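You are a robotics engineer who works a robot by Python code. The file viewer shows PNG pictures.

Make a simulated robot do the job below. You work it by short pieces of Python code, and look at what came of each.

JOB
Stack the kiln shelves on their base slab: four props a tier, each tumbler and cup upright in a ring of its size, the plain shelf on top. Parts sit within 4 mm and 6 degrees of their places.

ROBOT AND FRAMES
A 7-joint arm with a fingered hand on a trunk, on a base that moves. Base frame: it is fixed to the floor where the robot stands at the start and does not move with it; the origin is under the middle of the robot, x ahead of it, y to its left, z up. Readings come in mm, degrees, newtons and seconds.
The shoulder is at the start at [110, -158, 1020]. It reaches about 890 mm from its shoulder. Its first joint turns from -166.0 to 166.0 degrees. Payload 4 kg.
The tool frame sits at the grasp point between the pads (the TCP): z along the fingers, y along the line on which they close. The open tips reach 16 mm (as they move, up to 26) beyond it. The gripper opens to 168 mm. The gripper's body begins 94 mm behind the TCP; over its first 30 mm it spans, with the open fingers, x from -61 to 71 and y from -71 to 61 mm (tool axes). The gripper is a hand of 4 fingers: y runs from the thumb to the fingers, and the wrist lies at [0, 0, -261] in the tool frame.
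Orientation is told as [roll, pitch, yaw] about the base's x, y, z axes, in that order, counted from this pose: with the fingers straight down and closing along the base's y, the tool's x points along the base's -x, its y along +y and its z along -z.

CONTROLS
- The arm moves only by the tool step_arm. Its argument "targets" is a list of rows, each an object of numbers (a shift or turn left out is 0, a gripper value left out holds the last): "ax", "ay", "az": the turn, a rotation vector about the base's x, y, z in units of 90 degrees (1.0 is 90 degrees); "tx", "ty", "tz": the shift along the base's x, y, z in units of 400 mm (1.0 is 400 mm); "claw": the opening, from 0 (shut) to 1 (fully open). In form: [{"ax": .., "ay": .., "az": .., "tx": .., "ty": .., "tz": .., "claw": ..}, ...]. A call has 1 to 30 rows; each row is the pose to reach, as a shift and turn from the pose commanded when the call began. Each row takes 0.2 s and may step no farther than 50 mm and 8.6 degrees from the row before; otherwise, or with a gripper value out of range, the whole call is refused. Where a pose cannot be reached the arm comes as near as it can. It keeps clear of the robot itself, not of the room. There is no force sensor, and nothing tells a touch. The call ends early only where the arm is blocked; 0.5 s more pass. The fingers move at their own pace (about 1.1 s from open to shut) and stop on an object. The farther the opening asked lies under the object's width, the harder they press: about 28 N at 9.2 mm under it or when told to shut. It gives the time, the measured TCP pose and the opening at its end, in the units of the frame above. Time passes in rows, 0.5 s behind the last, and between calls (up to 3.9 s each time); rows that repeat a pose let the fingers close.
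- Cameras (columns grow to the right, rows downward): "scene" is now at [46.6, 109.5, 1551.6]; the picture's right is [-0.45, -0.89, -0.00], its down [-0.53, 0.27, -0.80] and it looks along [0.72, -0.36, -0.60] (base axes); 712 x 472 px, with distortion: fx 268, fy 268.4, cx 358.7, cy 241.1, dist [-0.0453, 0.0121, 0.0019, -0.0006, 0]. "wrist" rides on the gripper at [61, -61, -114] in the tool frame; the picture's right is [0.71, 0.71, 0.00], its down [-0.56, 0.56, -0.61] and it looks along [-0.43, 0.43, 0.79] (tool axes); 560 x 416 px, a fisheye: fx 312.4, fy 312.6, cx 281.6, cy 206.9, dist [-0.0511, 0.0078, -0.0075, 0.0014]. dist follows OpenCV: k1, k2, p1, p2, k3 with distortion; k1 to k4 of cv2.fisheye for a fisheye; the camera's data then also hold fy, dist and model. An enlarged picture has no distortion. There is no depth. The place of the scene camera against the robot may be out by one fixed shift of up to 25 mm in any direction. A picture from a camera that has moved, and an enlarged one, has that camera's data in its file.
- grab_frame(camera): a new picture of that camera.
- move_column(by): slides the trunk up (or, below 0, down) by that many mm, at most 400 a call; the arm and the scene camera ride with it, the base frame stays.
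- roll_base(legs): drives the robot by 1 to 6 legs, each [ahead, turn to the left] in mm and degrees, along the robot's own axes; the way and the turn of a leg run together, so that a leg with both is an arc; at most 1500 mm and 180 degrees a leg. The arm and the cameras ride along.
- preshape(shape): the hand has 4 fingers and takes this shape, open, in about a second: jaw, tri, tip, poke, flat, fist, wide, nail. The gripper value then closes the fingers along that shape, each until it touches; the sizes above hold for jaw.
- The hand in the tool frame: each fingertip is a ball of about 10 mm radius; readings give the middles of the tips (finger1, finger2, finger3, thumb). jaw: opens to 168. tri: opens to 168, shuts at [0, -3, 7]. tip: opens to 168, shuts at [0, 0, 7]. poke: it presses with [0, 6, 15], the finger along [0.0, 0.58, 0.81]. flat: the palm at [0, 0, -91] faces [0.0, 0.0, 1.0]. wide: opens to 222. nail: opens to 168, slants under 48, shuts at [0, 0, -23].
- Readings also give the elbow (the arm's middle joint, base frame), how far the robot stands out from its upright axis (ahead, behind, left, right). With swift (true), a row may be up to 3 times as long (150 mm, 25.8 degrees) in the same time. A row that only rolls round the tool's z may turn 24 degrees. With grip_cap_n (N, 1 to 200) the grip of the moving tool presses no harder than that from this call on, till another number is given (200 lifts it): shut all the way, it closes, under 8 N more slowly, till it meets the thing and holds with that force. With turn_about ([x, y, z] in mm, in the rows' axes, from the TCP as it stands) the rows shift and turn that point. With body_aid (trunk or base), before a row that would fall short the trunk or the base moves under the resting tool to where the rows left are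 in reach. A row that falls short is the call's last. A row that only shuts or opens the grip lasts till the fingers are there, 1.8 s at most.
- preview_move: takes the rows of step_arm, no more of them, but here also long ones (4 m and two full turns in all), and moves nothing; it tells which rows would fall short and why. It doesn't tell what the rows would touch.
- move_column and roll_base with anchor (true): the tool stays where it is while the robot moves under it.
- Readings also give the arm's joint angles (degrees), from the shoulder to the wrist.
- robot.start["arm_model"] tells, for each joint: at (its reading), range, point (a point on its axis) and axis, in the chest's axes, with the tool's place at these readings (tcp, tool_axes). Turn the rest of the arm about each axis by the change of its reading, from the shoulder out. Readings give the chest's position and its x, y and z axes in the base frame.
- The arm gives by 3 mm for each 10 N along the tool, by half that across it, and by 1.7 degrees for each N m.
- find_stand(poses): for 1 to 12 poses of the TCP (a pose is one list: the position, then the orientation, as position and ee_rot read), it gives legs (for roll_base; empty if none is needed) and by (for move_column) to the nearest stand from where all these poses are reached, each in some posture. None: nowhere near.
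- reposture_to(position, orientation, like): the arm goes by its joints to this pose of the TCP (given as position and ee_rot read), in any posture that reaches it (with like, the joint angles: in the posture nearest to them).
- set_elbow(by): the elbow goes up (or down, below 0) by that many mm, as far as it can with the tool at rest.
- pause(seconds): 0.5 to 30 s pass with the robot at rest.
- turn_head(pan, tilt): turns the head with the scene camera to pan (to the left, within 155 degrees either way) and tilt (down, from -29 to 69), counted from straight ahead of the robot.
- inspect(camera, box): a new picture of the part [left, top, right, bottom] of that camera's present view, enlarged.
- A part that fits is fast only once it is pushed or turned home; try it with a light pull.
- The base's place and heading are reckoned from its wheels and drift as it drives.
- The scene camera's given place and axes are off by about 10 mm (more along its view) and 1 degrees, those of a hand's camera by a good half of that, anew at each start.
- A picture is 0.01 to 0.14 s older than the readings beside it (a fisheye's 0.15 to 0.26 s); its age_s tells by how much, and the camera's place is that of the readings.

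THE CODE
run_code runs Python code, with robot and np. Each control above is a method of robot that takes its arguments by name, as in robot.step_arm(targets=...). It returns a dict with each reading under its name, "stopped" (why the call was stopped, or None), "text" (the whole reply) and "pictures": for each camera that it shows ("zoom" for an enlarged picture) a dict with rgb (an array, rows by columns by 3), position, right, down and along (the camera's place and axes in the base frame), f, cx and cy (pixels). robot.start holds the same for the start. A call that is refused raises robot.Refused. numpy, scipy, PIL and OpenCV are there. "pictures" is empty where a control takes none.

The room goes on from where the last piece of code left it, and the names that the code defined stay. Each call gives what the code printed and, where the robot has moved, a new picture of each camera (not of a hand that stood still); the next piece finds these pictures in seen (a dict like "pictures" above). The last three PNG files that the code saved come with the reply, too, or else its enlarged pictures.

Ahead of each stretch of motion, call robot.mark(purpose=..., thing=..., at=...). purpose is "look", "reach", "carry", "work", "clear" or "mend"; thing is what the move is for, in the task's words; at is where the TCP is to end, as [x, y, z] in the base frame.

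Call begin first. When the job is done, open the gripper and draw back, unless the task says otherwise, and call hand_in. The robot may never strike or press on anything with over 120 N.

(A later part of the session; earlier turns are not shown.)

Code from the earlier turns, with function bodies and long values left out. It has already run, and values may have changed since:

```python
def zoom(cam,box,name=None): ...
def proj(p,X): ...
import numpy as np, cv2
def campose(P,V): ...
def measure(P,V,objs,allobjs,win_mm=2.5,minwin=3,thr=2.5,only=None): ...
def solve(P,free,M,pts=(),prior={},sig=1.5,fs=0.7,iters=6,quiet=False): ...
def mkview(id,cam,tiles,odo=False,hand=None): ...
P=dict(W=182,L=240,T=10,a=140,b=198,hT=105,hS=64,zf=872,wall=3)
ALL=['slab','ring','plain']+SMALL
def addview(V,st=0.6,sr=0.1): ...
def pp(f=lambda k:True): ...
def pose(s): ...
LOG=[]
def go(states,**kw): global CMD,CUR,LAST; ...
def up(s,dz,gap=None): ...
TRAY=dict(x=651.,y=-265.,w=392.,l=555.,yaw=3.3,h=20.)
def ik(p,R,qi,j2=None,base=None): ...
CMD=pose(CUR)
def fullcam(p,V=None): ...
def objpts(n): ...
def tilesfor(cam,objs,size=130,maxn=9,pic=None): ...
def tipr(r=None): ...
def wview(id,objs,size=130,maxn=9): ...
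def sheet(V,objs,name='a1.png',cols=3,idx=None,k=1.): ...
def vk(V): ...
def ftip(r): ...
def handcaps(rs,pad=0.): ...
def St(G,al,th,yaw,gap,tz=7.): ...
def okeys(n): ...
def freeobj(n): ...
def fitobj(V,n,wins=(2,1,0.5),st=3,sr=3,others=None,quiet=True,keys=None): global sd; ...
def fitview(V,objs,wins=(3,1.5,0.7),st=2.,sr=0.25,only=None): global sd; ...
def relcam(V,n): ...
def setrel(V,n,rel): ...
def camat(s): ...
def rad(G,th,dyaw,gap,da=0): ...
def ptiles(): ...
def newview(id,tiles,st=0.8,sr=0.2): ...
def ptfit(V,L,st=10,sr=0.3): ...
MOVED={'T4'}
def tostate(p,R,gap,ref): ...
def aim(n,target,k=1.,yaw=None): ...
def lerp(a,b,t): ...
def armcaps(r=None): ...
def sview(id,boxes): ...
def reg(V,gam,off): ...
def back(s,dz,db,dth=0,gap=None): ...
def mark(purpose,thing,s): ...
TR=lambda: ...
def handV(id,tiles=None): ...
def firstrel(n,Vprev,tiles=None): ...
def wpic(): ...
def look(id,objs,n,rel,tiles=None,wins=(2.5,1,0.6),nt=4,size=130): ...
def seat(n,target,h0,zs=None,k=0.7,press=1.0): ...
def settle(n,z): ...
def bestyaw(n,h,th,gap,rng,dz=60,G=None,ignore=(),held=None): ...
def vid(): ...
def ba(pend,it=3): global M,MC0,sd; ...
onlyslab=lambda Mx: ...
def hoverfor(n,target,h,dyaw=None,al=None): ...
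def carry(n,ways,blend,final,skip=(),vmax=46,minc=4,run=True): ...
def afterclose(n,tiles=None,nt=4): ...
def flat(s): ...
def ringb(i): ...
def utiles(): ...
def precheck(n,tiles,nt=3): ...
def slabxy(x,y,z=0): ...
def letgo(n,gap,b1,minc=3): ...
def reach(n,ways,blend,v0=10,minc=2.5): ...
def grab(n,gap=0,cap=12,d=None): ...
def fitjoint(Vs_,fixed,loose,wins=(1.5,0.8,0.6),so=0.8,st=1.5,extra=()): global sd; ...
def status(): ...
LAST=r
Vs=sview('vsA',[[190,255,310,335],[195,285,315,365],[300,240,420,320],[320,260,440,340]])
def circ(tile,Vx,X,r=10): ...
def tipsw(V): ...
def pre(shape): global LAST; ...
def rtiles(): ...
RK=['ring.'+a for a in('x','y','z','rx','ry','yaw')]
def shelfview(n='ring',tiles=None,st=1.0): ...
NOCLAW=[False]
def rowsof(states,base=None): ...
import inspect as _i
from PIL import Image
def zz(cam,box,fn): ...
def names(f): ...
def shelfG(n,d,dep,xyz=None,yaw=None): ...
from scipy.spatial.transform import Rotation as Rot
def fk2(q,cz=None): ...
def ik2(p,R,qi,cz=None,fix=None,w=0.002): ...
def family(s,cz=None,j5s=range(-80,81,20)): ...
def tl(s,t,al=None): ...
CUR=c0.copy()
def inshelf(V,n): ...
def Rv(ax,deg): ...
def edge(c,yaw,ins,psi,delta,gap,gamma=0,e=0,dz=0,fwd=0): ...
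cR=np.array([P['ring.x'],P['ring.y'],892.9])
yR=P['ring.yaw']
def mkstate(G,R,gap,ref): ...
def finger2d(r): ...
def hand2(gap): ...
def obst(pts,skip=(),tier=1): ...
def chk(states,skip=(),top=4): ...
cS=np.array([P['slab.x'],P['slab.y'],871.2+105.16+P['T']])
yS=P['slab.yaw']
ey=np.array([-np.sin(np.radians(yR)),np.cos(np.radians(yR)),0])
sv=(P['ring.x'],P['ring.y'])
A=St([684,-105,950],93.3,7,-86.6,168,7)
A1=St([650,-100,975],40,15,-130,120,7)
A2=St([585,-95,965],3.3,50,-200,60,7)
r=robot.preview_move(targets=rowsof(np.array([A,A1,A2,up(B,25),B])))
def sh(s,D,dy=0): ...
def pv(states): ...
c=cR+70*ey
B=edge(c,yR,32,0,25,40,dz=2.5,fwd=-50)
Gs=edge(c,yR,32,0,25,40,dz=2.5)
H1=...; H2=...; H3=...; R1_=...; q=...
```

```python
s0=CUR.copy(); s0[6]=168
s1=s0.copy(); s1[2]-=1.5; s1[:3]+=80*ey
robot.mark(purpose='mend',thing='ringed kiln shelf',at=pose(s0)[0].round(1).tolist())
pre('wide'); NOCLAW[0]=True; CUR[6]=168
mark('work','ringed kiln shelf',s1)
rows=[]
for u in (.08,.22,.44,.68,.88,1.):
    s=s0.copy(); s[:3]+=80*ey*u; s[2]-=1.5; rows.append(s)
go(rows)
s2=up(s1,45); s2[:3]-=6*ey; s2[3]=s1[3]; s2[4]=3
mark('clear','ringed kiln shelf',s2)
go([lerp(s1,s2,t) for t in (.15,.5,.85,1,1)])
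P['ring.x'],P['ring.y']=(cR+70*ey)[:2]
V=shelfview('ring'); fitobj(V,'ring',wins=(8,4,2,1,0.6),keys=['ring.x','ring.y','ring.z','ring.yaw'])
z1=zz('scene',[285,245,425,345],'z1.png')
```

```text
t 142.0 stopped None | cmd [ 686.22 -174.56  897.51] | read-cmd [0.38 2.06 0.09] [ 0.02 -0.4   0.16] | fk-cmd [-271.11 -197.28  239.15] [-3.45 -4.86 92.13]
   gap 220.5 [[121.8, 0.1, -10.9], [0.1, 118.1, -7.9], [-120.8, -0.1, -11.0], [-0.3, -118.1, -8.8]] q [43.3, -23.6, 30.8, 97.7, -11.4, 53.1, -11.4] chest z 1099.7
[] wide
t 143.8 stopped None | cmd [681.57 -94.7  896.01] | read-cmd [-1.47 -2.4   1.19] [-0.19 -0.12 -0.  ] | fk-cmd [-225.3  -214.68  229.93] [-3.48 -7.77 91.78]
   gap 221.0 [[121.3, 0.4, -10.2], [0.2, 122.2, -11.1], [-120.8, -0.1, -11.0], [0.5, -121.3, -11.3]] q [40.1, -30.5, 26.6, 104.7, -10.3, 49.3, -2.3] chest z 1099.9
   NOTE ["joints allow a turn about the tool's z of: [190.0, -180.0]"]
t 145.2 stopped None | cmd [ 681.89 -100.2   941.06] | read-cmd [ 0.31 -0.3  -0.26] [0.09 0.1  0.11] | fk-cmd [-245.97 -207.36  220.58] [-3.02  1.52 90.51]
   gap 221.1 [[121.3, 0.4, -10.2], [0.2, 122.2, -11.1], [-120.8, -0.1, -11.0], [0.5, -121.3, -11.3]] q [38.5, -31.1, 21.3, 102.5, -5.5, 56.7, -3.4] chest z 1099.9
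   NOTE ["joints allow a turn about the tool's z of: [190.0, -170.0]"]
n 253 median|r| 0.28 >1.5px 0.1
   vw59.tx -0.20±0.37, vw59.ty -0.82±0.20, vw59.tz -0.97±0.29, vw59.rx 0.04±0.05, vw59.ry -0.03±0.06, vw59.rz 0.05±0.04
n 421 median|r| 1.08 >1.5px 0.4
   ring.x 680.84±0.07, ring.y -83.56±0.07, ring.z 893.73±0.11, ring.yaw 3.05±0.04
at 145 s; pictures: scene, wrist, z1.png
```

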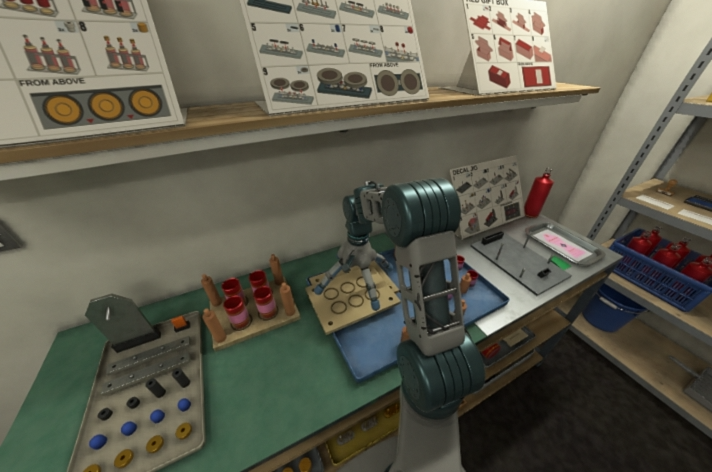

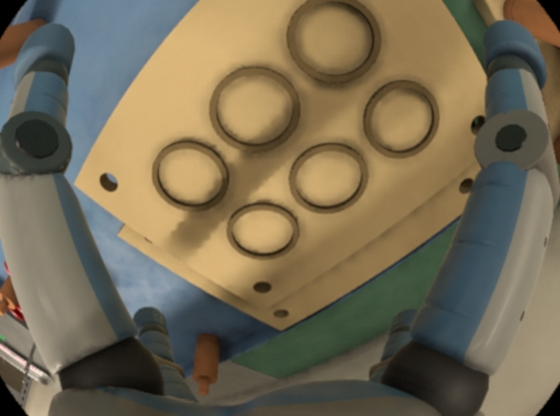

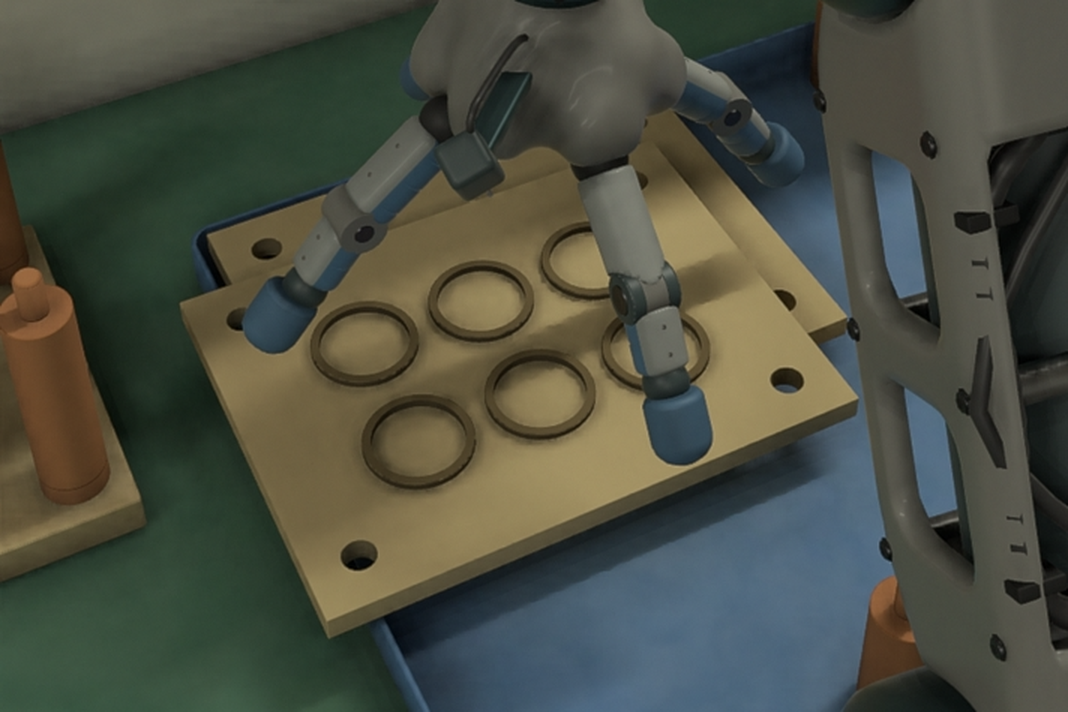

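```python
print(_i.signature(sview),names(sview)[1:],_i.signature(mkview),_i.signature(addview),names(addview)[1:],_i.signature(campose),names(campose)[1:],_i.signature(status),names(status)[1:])
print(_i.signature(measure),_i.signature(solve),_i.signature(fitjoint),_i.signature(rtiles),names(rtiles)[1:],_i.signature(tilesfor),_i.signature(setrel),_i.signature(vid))
print({k:round(P[k],2) for k in P if k.startswith(('odo','scene','wrist'))},TRAY,ALL,MOVED)
print(Vs.keys() if isinstance(Vs,dict) else Vs.__dict__.keys())
fitobj(V,'ring',wins=(3,1.5,0.6),keys=RK)
fitobj(V,'plain',wins=(4,2,1,0.6),keys=['plain.x','plain.y','plain.yaw'])
A2=St([650,-90,965],3.3,45,-221.7,40,7)
c0=CUR.copy()
print(c0)
print(pv([lerp(c0,A2,t) for t in np.linspace(.1,1,10)]))
```

```text
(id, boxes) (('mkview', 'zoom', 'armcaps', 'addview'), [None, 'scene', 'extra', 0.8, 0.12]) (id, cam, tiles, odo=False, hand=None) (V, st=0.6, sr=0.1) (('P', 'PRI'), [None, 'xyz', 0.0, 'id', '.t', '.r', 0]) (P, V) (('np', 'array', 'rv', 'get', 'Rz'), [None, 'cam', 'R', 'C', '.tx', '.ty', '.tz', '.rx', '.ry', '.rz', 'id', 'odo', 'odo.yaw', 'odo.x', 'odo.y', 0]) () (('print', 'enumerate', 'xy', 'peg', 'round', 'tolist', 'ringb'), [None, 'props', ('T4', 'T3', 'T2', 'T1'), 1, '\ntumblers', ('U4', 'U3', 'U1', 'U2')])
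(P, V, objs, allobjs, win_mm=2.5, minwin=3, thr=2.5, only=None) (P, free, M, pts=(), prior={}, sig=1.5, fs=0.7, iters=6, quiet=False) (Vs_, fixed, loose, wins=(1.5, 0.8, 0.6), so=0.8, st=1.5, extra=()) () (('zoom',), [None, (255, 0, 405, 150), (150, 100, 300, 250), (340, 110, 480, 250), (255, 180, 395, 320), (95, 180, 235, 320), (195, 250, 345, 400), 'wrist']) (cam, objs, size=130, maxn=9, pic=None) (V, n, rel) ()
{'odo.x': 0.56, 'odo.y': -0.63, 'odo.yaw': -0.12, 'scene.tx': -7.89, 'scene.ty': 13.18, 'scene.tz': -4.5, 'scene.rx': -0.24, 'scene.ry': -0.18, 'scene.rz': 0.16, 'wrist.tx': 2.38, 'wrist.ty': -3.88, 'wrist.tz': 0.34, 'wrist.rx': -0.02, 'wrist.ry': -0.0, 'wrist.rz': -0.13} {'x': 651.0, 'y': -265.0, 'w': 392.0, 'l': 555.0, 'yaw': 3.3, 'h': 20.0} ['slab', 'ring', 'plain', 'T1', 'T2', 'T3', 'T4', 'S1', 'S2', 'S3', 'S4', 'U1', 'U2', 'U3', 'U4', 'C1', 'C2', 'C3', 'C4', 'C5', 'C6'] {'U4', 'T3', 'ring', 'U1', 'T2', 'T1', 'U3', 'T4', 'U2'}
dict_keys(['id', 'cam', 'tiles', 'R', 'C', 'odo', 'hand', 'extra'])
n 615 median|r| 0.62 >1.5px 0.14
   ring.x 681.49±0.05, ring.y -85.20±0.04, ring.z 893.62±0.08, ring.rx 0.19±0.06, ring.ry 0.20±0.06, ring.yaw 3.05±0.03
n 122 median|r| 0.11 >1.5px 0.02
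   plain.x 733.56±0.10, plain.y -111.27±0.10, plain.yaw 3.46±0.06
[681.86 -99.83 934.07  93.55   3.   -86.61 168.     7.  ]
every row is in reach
at 145 s; pictures: scene, wrist
```

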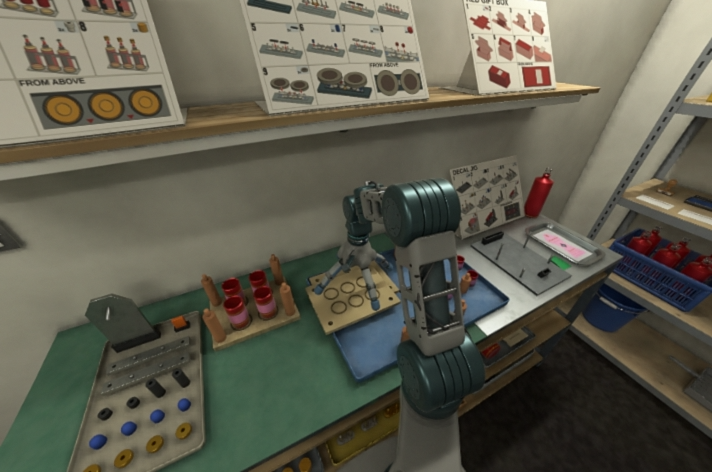

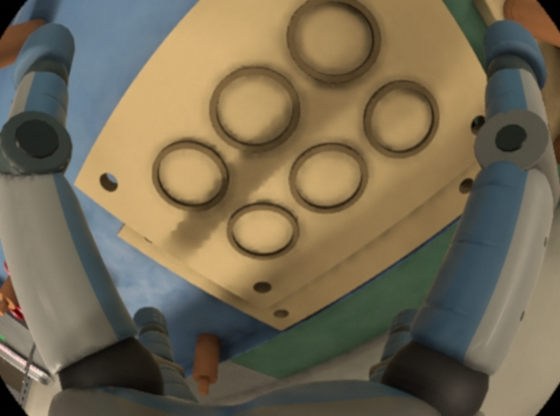

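```python
P['ring.rx']=P['ring.ry']=0.;P['ring.z']=892.9;P['ring.x']=681.3;P['ring.y']=-84.8
cR=np.array([P['ring.x'],P['ring.y'],892.9]);yR=P['ring.yaw']
Gs=edge(cR,yR,32,0,25,40,dz=2.5)
mark('reach','ringed kiln shelf',Gs)
pre('jaw');NOCLAW[0]=False;CUR[6]=168
c0=CUR.copy();A2=St([650,-88,965],yR,45,yR-225,40,7)
N=19
u=np.linspace(0,1,N+1)[1:]; u=np.interp(u,[0,.06,.94,1],[0,.04,.96,1])
Ra,Rb=pose(c0)[1],pose(A2)[1]
rows=[];ref=c0.copy()
for k,t in enumerate(u):
    s=lerp(c0,A2,t); s[3]=yR+ (c0[3]-yR)*max(0,1-t*4); s[2]=c0[2]+(A2[2]-c0[2])*min(1,t*2.5); s[6]=168+(40-168)*min(1,t*2.5); rows.append(s)
rows=np.array(rows)
st=[np.degrees(Rot.from_matrix(pose(a)[1].T@pose(b)[1]).magnitude()) for a,b in zip([c0]+list(rows[:-1]),rows)]
print(max(st),chk(rows))
assert max(st)<8.55 and chk(rows)[0][1][0]>8
go(rows)
robot.mark(purpose='look',thing='floor behind the robot',at=pose(CUR)[0].round(1).tolist())
r=robot.turn_head(pan=152,tilt=58)
Image.fromarray(r['pictures']['scene']['rgb']).resize((1424,944),Image.LANCZOS).save('s.png')
```

```text
t 146.1 stopped None | cmd [ 681.89 -100.2   941.06] | read-cmd [ 0.41 -0.3  -0.56] [0.09 0.1  0.11] | fk-cmd [-246.18 -207.06  220.11] [-2.91  1.53 90.5 ]
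   gap 167.9 [[93.5, -0.3, 6.8], [0.6, 94.8, 5.3], [-93.4, -0.1, 6.1], [-0.1, -94.1, 7.4]] q [38.5, -31.1, 21.3, 102.6, -5.5, 56.7, -3.4] chest z 1099.9
[] jaw
89.44714375397918 [('ring', (26.8, 0)), ('plain', (38.9, 0)), ('floor', (64.2, 0)), ('T2', (99.0, 0))]
Traceback (most recent call last):
  File "code106", line 16, in <module>
    assert max(st)<8.55 and chk(rows)[0][1][0]>8
           ^^^^^^^^^^^^^^^^^^^^^^^^^^^^^^^^^^^^^
AssertionError
at 146 s; pictures: scene, wrist
```

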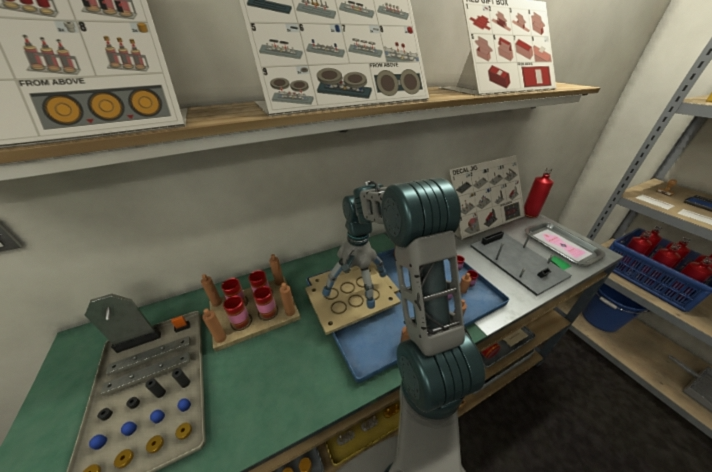

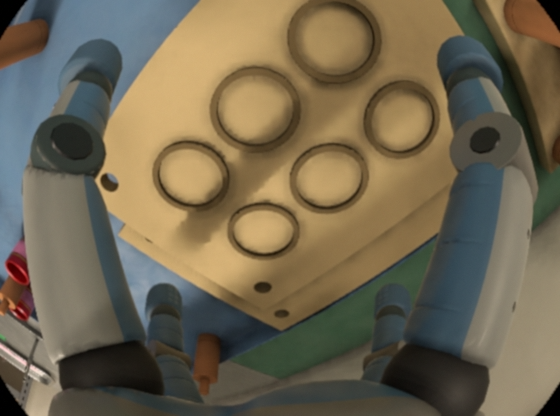

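```python
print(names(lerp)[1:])
def lin(a,b,t):
    s=a*(1-t)+b*t
    va=a[4]*np.array([np.cos(np.radians(a[3])),np.sin(np.radians(a[3]))]);vb=b[4]*np.array([np.cos(np.radians(b[3])),np.sin(np.radians(b[3]))])
    v=va*(1-t)+vb*t; s[4]=np.linalg.norm(v)
    if s[4]>1e-6: s[3]=np.degrees(np.arctan2(v[1],v[0]))
    return s
def steps(rows,c0=None):
    c0=CUR if c0 is None else c0
    L=[c0]+list(rows)
    return (max(np.linalg.norm(pose(a)[0]-pose(b)[0]) for a,b in zip(L[:-1],L[1:])),max(np.degrees(Rot.from_matrix(pose(a)[1].T@pose(b)[1]).magnitude()) for a,b in zip(L[:-1],L[1:])))
rows=[]
for k,t in enumerate(u):
    s=lin(c0,A2,t); s[2]=c0[2]+(A2[2]-c0[2])*min(1,t*2.5); s[6]=168+(40-168)*min(1,t*2.5); rows.append(s)
rows=np.array(rows);print(steps(rows),chk(rows));print(rows[[0,5,10,-1]]);print(pv(rows)); print(rowsof(rows)[-1])
```

```text
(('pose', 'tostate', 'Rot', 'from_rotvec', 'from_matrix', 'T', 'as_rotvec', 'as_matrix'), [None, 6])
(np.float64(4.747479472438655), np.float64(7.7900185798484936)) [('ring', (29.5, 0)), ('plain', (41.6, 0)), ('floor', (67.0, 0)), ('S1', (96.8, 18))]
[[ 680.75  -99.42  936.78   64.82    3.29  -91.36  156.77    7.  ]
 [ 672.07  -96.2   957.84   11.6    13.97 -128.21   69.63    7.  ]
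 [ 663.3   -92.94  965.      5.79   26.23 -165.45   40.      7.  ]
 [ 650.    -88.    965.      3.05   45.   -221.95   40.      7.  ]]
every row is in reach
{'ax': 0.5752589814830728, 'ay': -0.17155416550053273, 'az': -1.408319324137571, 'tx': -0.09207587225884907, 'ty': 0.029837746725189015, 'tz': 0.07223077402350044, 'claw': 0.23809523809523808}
at 146 s; pictures: scene, wrist
```

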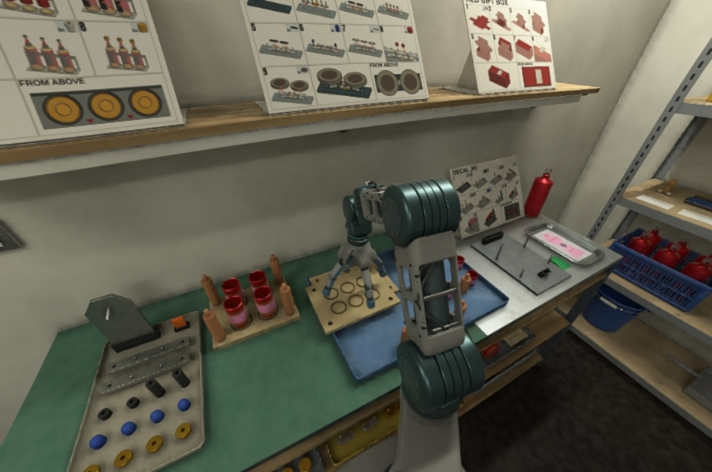

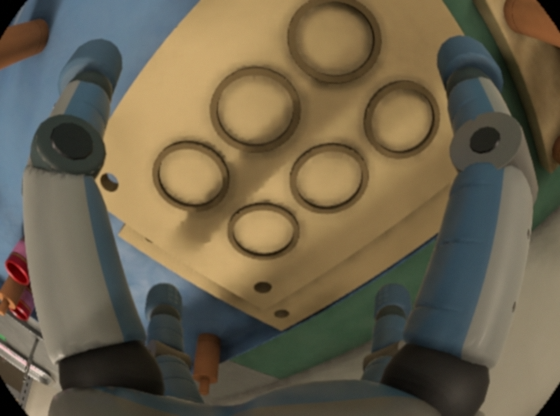

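```python
go(rows)
robot.mark(purpose='look',thing='floor behind the robot',at=pose(CUR)[0].round(1).tolist())
r=robot.turn_head(pan=152,tilt=58)
Image.fromarray(r['pictures']['scene']['rgb']).resize((1424,944),Image.LANCZOS).save('s.png')
pp=r['pictures']['scene'];print(pp['position'],pp['right'],pp['down'],pp['along'])
def proj(pp,X):
    d=np.array(X,float)-pp['position'];z=d@np.array(pp['along'])
    return np.array([pp['cx']+pp['f']*(d@np.array(pp['right']))/z,pp['cy']+pp['f']*(d@np.array(pp['down']))/z])
for X in [(-160,270,0),(-160,-270,0),(-480,270,0),(-480,-290,0),(-480,270,800),(-480,-290,800)]: print(X,(2*proj(pp,X)).round(0))
```

```text
t 150.3 stopped None | cmd [645.06 -88.26 969.95] | read-cmd [-0.16  0.26  1.15] [0.1  0.04 0.  ] | fk-cmd [-139.33  -79.27  151.04] [-52.77  -7.71  57.24]
   gap 38.8 [[29.0, 0.3, 7.4], [-0.1, 28.8, 7.4], [-29.1, -0.1, 7.1], [0.2, -29.9, 7.8]] q [61.8, -71.6, -4.0, 147.8, 6.9, -8.4, 142.9] chest z 1100.1
   NOTE ["joints allow a turn about the tool's z of: [30.0, -310.0]"]
Traceback (most recent call last):
  File "code108", line 4, in <module>
    Image.fromarray(r['pictures']['scene']['rgb']).resize((1424,944),Image.LANCZOS).save('s.png')
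                    ~~~~~~~~~~~~~^^^^^^^^^
KeyError: 'scene'
at 153 s; pictures: scene, wrist
```

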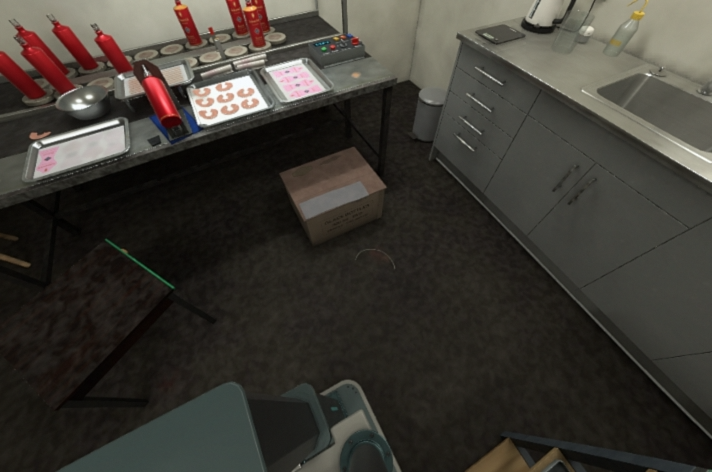

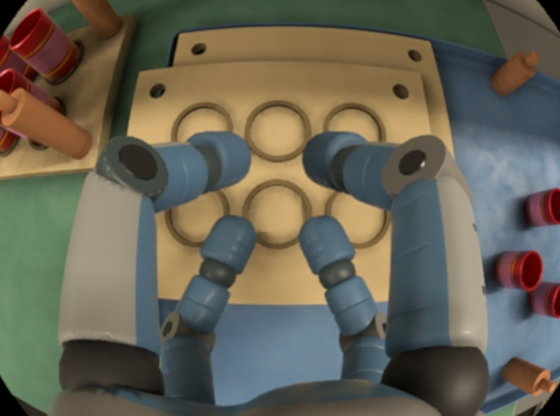

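```python
import cv2
pp=seen['scene'];print(pp['position'],pp['right'],pp['down'],pp['along'],pp.get('dist'))
Rc=np.array([pp['right'],pp['down'],pp['along']]);K=np.array([[268,0,358.7],[0,268.4,241.1],[0,0,1.]]);Dc=np.array([-0.0453,0.0121,0.0019,-0.0006,0])
def projs(X):
    d=(np.atleast_2d(X).astype(float)-pp['position'])@Rc.T
    return cv2.projectPoints(d,np.zeros(3),np.zeros(3),K,Dc)[0][:,0]
def backs(uv,z):
    n=cv2.undistortPoints(np.array([[uv]],float),K,Dc)[0,0];d=np.r_[n,1]@Rc;C=np.array(pp['position']);return (C+d*(z-C[2])/d[2]).round(0)
im=np.clip((pp['rgb']/255.)**0.6*255,0,255).astype(np.uint8)
im=cv2.resize(im,None,fx=2,fy=2,interpolation=cv2.INTER_CUBIC)
for x0,col in ((-160,(0,255,0)),(-460,(255,0,0))):
    pts=projs([[x0,y,0] for y in np.linspace(-300,270,12)])*2
    cv2.polylines(im,[pts.astype(np.int32)],False,col,1)
for y in (-300,270):
    cv2.polylines(im,[(projs([[x,y,0] for x in np.linspace(-460,-160,8)])*2).astype(np.int32)],False,(255,255,0),1)
Image.fromarray(im).save('s.png')
for uv in [(214,320),(147,402),(57,405),(173,289),(106,240)]: print(uv,backs(uv,0),backs(uv,450),backs(uv,700))
```

```text
[ -46.4  200.5 1512.7] [0.42 0.91 0.  ] [ 0.77 -0.36 -0.53] [-0.48  0.22 -0.85] [-0.05  0.01  0.   -0.    0.  ]
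(214, 320) [-776. -368.    0.] [-559. -199.  450.] [-438. -105.  700.]
(147, 402) [-500. -745.    0.] [-365. -464.  450.] [-290. -307.  700.]
(57, 405) [ -675. -1157.     0.] [-488. -753.  450.] [-384. -529.  700.]
(173, 289) [-1075.  -569.     0.] [-769. -340.  450.] [-599. -213.  700.]
(106, 240) [-1655.  -972.     0.] [-1176.  -623.   450.] [-911. -429.  700.]
at 153 s; pictures: s.png
```

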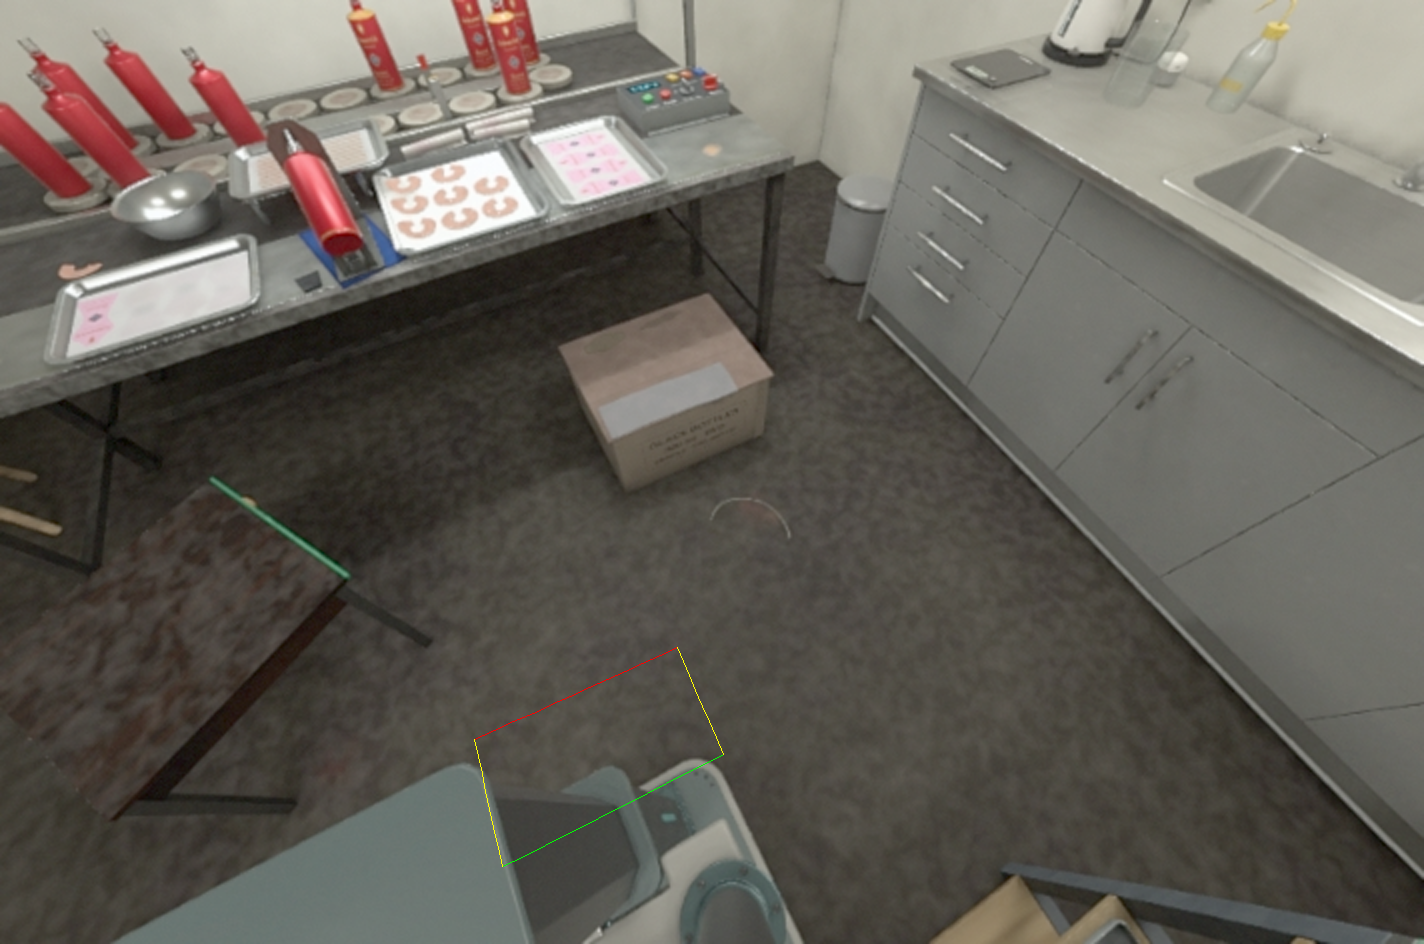

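```python
robot.turn_head(pan=-26.6,tilt=36.7)
mark('reach','ringed kiln shelf',Gs)
r=robot.roll_base(legs=[[-300,0]],anchor=True);LAST=r;LOG.append((CUR.copy(),{k:v for k,v in r.items() if k!='pictures'}))
print(r['text'])
```

```text
t: 163.1
position: [641.4, -97.1, 969.8]
ee_rot: [-35.1, 30.0, 128.1]
finger_gap: 38.8
shape: jaw
fingertips: [[29.0, 0.3, 7.4], [-0.1, 28.8, 7.4], [-29.1, -0.1, 7.1], [0.2, -29.9, 7.8]]
joint angles: [40.0, -38.3, 41.7, 79.4, -1.4, 13.9, 133.9]
elbow: [195.1, -111.2, 1272.3]
trunk travel left (down, up): [-584.0, 6.0]
robot x, y, heading: [-196.2, -11.1, 2.7]
stands out: [872.0, 255.0, 267.0, 267.0]
chest position: [-198.1, -16.4, 1099.8]
chest axes: [[0.9991, 0.0431, -0.0003], [-0.0431, 0.9991, 0.0001], [0.0003, 0.0, 1.0]]
head pan, tilt: [-26.5, 36.7]
at 163 s; pictures: scene, wrist
```

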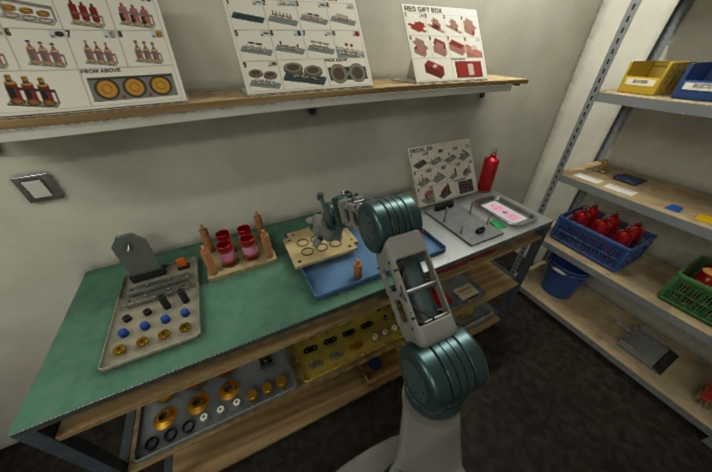

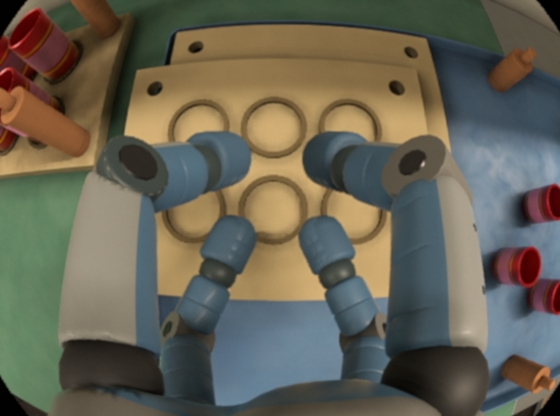

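```python
def Rread(e): 
    return Rot.from_euler('xyz',e,degrees=True).as_matrix()@np.diag([-1.,1,-1])
def resync():
    global CUR,CMD
    p=np.array(LAST['position'],float);R=Rread(LAST['ee_rot'])
    CUR=mkstate(p+7*R[:,2],R,CUR[6],CUR);CMD=pose(CUR)
def xform(dyaw,c,t):
    Rz_=Rv([0,0,1],dyaw)[:2,:2];c=np.array(c[:2]);t=np.array(t[:2])
    for n in ALL:
        q=Rz_@(np.array([P[n+'.x'],P[n+'.y']])-c)+c+t;P[n+'.x'],P[n+'.y']=q
        if n+'.yaw' in P: P[n+'.yaw']+=dyaw
    q=Rz_@(np.array([TRAY['x'],TRAY['y']])-c)+c+t;TRAY['x'],TRAY['y']=q;TRAY['yaw']+=dyaw
def viewoff(V,X):
    """where model point X lies in the robot's frame, by this view; and the turn"""
    a=campose(P,V);Q=dict(P)
    for k in vk(V['id']) if False else [V['id']+s for s in('.tx','.ty','.tz','.rx','.ry','.rz')]: Q[k]=0.
    b=campose(Q,V)
    (Ra,Ca),(Rb,Cb)=[(x[0],x[1]) if np.ndim(x[0])==2 else (x[1],x[0]) for x in (a,b)]
    return Ra,Ca,Rb,Cb
print(Rread(LOG[-2][1]['ee_rot']).round(3),pose(CUR)[1].round(3))
resync();print(CUR)
Psave=dict(P);TRsave=dict(TRAY)
xform(0,(680,-85),(-2.5,-7))
V=newview(vid(),[zoom('wrist',b) for b in [(120,10,280,170),(300,10,460,170),(0,0,160,160),(400,30,560,190),(400,170,560,330),(200,130,360,310)]],st=8,sr=0.6)
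fitview(V,['ring','plain','slab','T2','T3','S4','C4','C5'],wins=(6,3,1.5,0.7),st=8,sr=0.6)
Ra,Ca,Rb,Cb=viewoff(V,None);print(Ra.round(2),Ca,Cb)
sheet(V,['ring','plain','slab','T2','T3','S4','C4','C5'],'a1.png')
```

```text
[[ 0.54 -0.46  0.71]
 [-0.68 -0.73  0.04]
 [ 0.5  -0.5  -0.71]] [[ 0.54 -0.46  0.71]
 [-0.68 -0.73  0.04]
 [ 0.5  -0.5  -0.71]]
[ 646.33  -96.87  964.84    2.67   44.88 -222.22   40.      7.  ]
n 1007 median|r| 0.5 >1.5px 0.18
   vw60.tx -2.19±0.20, vw60.ty -2.87±0.19, vw60.tz 0.56±0.12, vw60.rx 0.20±0.03, vw60.ry 0.03±0.05, vw60.rz 0.16±0.02
[[ 0.05 -0.99  0.12]
 [-1.   -0.05  0.01]
 [-0.   -0.12 -0.99]] [ 624.52 -101.45 1111.3 ] [ 626.7   -98.58 1110.74]
at 163 s; pictures: a1.png
```

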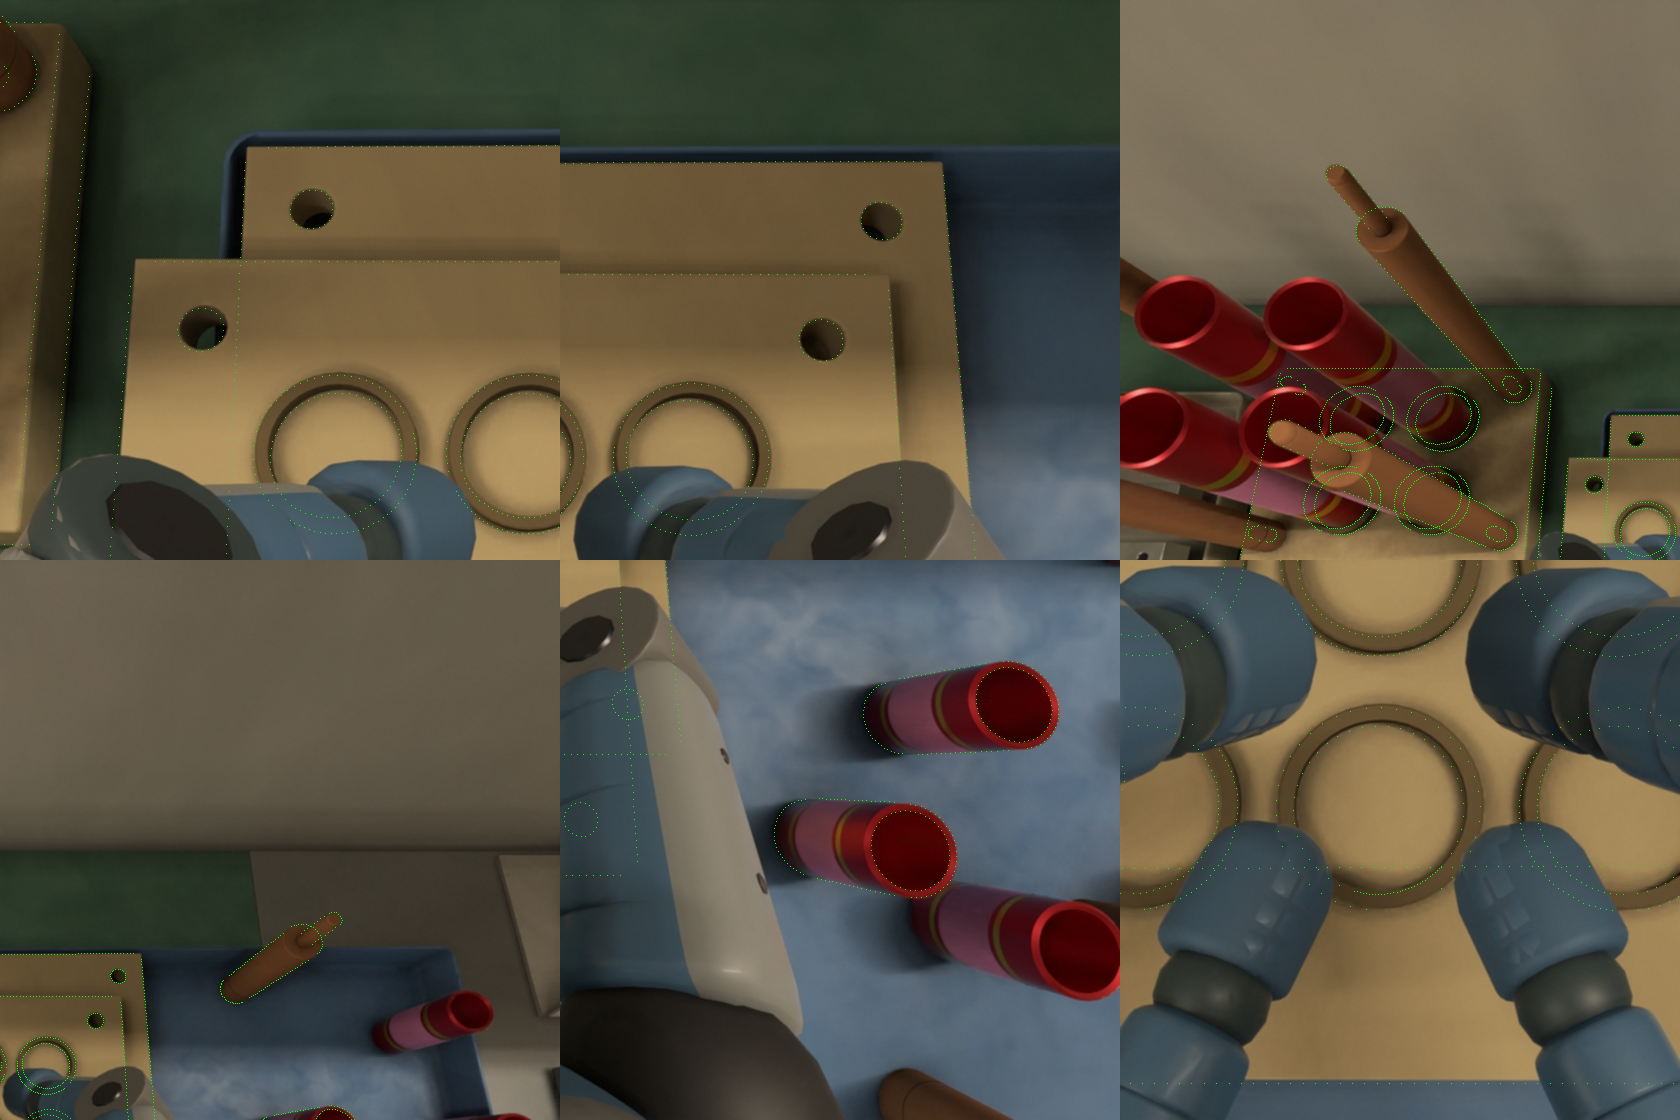

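```python
def toRobot(V,X):
    Ra,Ca,Rb,Cb=viewoff(V,None);M=Rb.T@Ra
    return M@(np.array(X)-Ca)+Cb,np.degrees(Rot.from_matrix(M).as_rotvec())
Xs=[(P['ring.x'],P['ring.y'],893),(P['slab.x'],P['slab.y'],900)]
for X in Xs: q,rr=toRobot(V,X);print('wrist',(q-X).round(2),rr.round(2))
Vw=V
Vs=sview(vid().replace('vw','vs'),[(190,205,290,285),(270,215,370,295),(410,215,470,265)])
fitview(Vs,['ring','slab','T1','T2','T3','T4','U1','U2','U3','U4','S1'],wins=(6,3,1.5,0.8),st=8,sr=0.5)
for X in Xs: q,rr=toRobot(Vs,X);print('scene',(q-X).round(2),rr.round(2))
sheet(Vs,['ring','slab','T1','T2','T3','T4','U1','U2','U3','U4','S1'],'a1.png',cols=2)
```

```text
wrist [ 3.05  2.66 -0.35] [-0.02 -0.22 -0.14]
wrist [ 3.73  2.44 -0.1 ] [-0.02 -0.22 -0.14]
n 2037 median|r| 0.27 >1.5px 0.08
   vs61.tx -3.16±0.68, vs61.ty -4.16±0.99, vs61.tz 0.57±1.06, vs61.rx 0.06±0.04, vs61.ry 0.00±0.06, vs61.rz 0.14±0.04
scene [4.61 3.22 1.6 ] [-0.03 -0.14 -0.04]
scene [4.82 3.15 1.7 ] [-0.03 -0.14 -0.04]
at 163 s; pictures: a1.png
```

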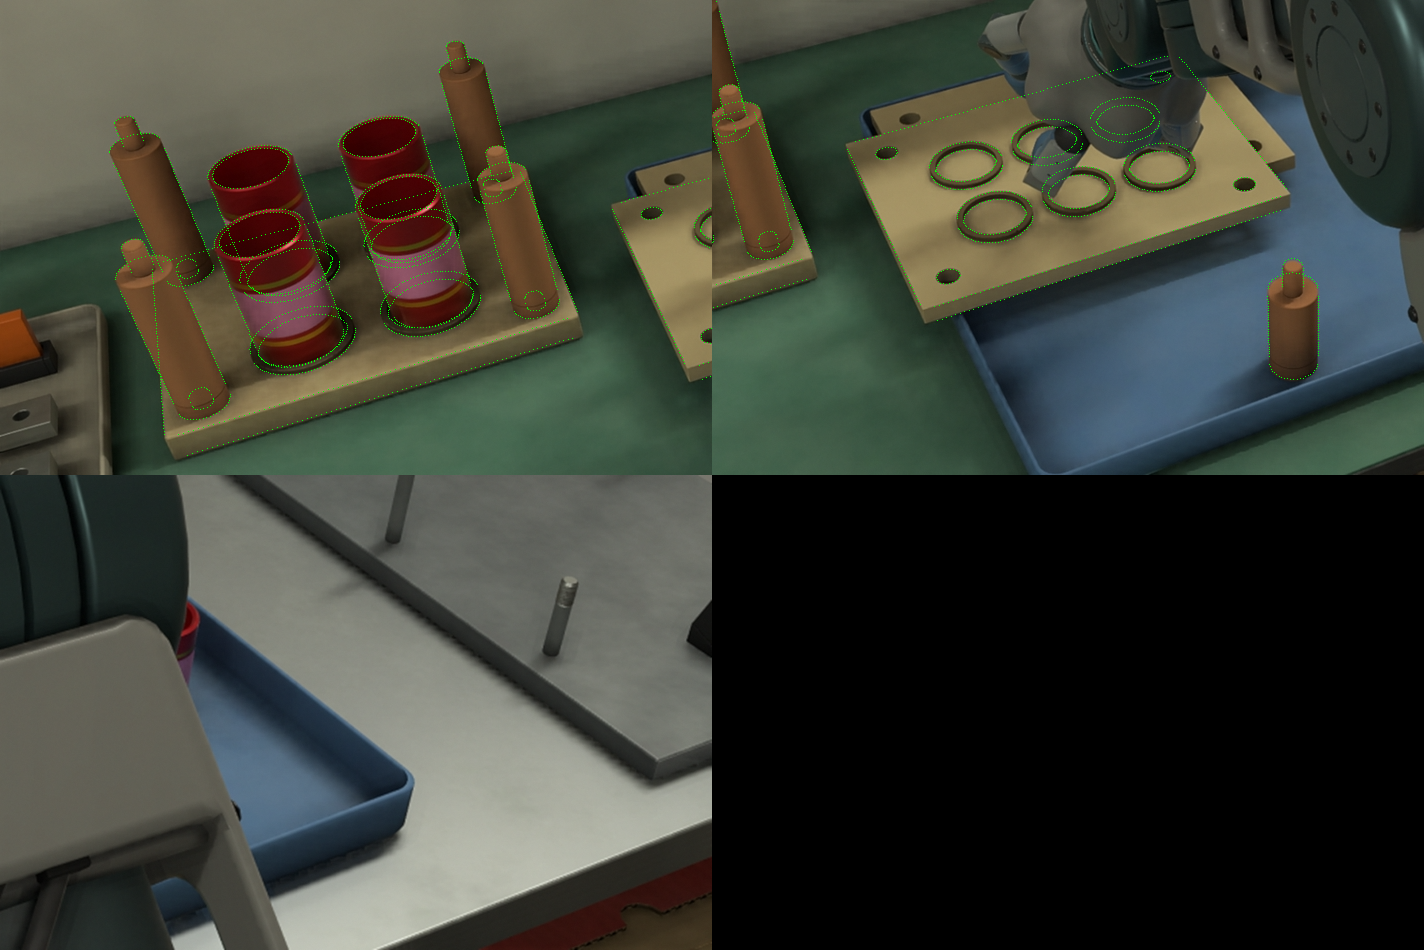

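```python
xform(-0.08,(P['ring.x'],P['ring.y']),(3.3,2.7))
def spl(ways,vmax=30,wmax=6,v0=6,v1=3,acc=10,sm=0.25):
    """smooth rows through states (linear in lean vector and yaw)"""
    W=[CUR.copy()]+[np.array(w,float) for w in ways];D=[];Ls=[]
    for a,b in zip(W[:-1],W[1:]):
        d=max(np.linalg.norm(pose(a)[0]-pose(b)[0]),np.hypot(b[5]-a[5],np.degrees(np.arccos(np.clip(pose(a)[1][:,2]@pose(b)[1][:,2],-1,1))))*vmax/wmax,1e-3)
        n=max(2,int(d/0.5));D+=[lin(a,b,t) for t in np.arange(n)/n];Ls.append(d)
    D.append(W[-1]);D=np.array(D);D[:,3]=np.degrees(np.unwrap(np.radians(D[:,3])))
    L=(len(D)-1)*0.5;k=int(min(Ls)*sm*2)
    if len(W)>2 and k>1:
        E=np.vstack([2*D[0]-D[k:0:-1],D,2*D[-1]-D[-2:-k-2:-1]]);ker=np.ones(2*k+1)/(2*k+1)
        D=np.stack([np.convolve(E[:,j],ker,'valid') for j in range(8)],1)
    x=np.linspace(0,L,len(D));v=np.minimum(vmax,np.minimum(np.sqrt(v0**2+2*acc*x),np.sqrt(v1**2+2*acc*(L-x))))
    t=np.r_[0,np.cumsum(np.diff(x)/(0.5*(v[1:]+v[:-1])))];n=max(1,int(np.ceil(t[-1])))
    xi=np.interp(np.linspace(0,t[-1],n+1)[1:],t,x)
    R_=np.stack([np.interp(xi,x,D[:,j]) for j in range(8)],1);R_[-1]=W[-1]
    return R_
cR=np.array([P['ring.x'],P['ring.y'],892.9]);yR=P['ring.yaw']
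B=edge(cR,yR,32,0,25,40,dz=6,fwd=-42);Gs=edge(cR,yR,32,0,25,40,dz=2.5)
W1=edge(cR,yR,32,0,28,40,dz=48,fwd=-38)
rows=spl([W1,B],vmax=26)
print(len(rows),steps(rows),chk(rows),pv(rows))
assert chk(rows)[0][1][0]>3
mark('reach','ringed kiln shelf',Gs)
go(np.vstack([rows,rows[-1],rows[-1]]))
def wt(boxes): return [zoom('wrist',b) for b in boxes]
print(LAST['position'],LAST['ee_rot'])
```

```text
7 (np.float64(22.887713314095762), np.float64(5.335369174871798)) [('floor', (5.2, 6)), ('ring', (7.9, 4)), ('S1', (10.6, 6)), ('plain', (50.6, 6))] every row is in reach
t 164.9 stopped None | cmd [570.91 -94.87 896.03] | read-cmd [ 2.19 -0.33 -0.73] [0.02 0.1  0.05] | fk-cmd [-110.16 -247.41  261.28] [-67.37  -7.83  27.83]
   gap 38.8 [[29.0, 0.3, 7.4], [-0.1, 28.8, 7.4], [-29.1, -0.1, 7.1], [0.2, -29.9, 7.8]] q [50.7, -53.2, 47.1, 108.9, 2.3, -41.0, 137.2] chest z 1099.8
   NOTE ["joints allow a turn about the tool's z of: [70.0, -310.0]"]
[573.1, -95.2, 895.3] [-56.5, 39.8, 116.0]
at 165 s; pictures: scene, wrist
```

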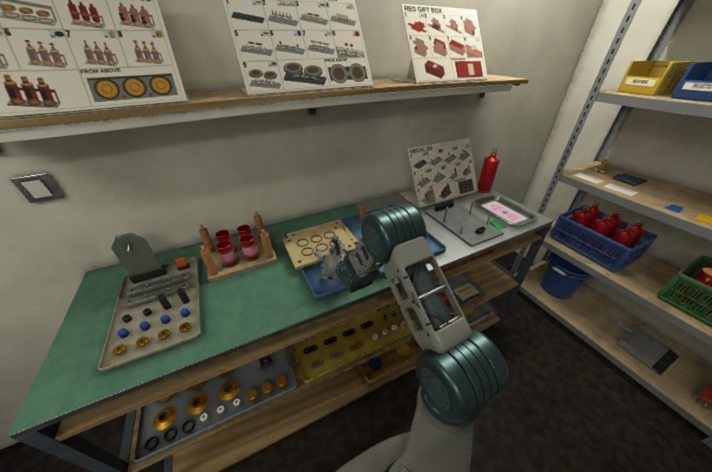

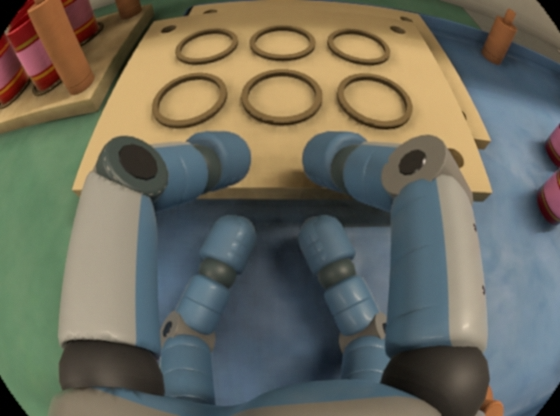

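```python
EB=[(60,0,220,160),(200,0,360,160),(340,0,500,160),(60,90,200,230),(210,110,350,250),(380,80,520,220)]
V=newview(vid(),wt(EB+[(0,0,140,140)]),st=3,sr=0.4)
fitview(V,['ring','plain','slab','T2','S4'],wins=(4,2,1,0.6),st=3,sr=0.4)
for X in [(P['ring.x']-63,P['ring.y'],887)]: q,rr=toRobot(V,X);print('wrist',(q-X).round(2),rr.round(2))
print(inshelf(V,'ring').round(1))
sheet(V,['ring','plain'],'a1.png')
z1=zz('scene',[280,215,400,305],'z1.png')
```

```text
n 1247 median|r| 0.62 >1.5px 0.17
   vw62.tx 1.38±0.08, vw62.ty 0.70±0.11, vw62.tz 1.55±0.13, vw62.rx 0.35±0.02, vw62.ry 0.15±0.03, vw62.rz 0.07±0.02
wrist [-0.56 -0.82 -0.9 ] [-0.13 -0.35  0.1 ]
[[ -91.7  -19.4   18.4]
 [-108.9  -19.   -18.5]
 [-109.2   22.   -18.5]
 [ -90.9   22.3   19.1]]
at 165 s; pictures: a1.png, z1.png
```

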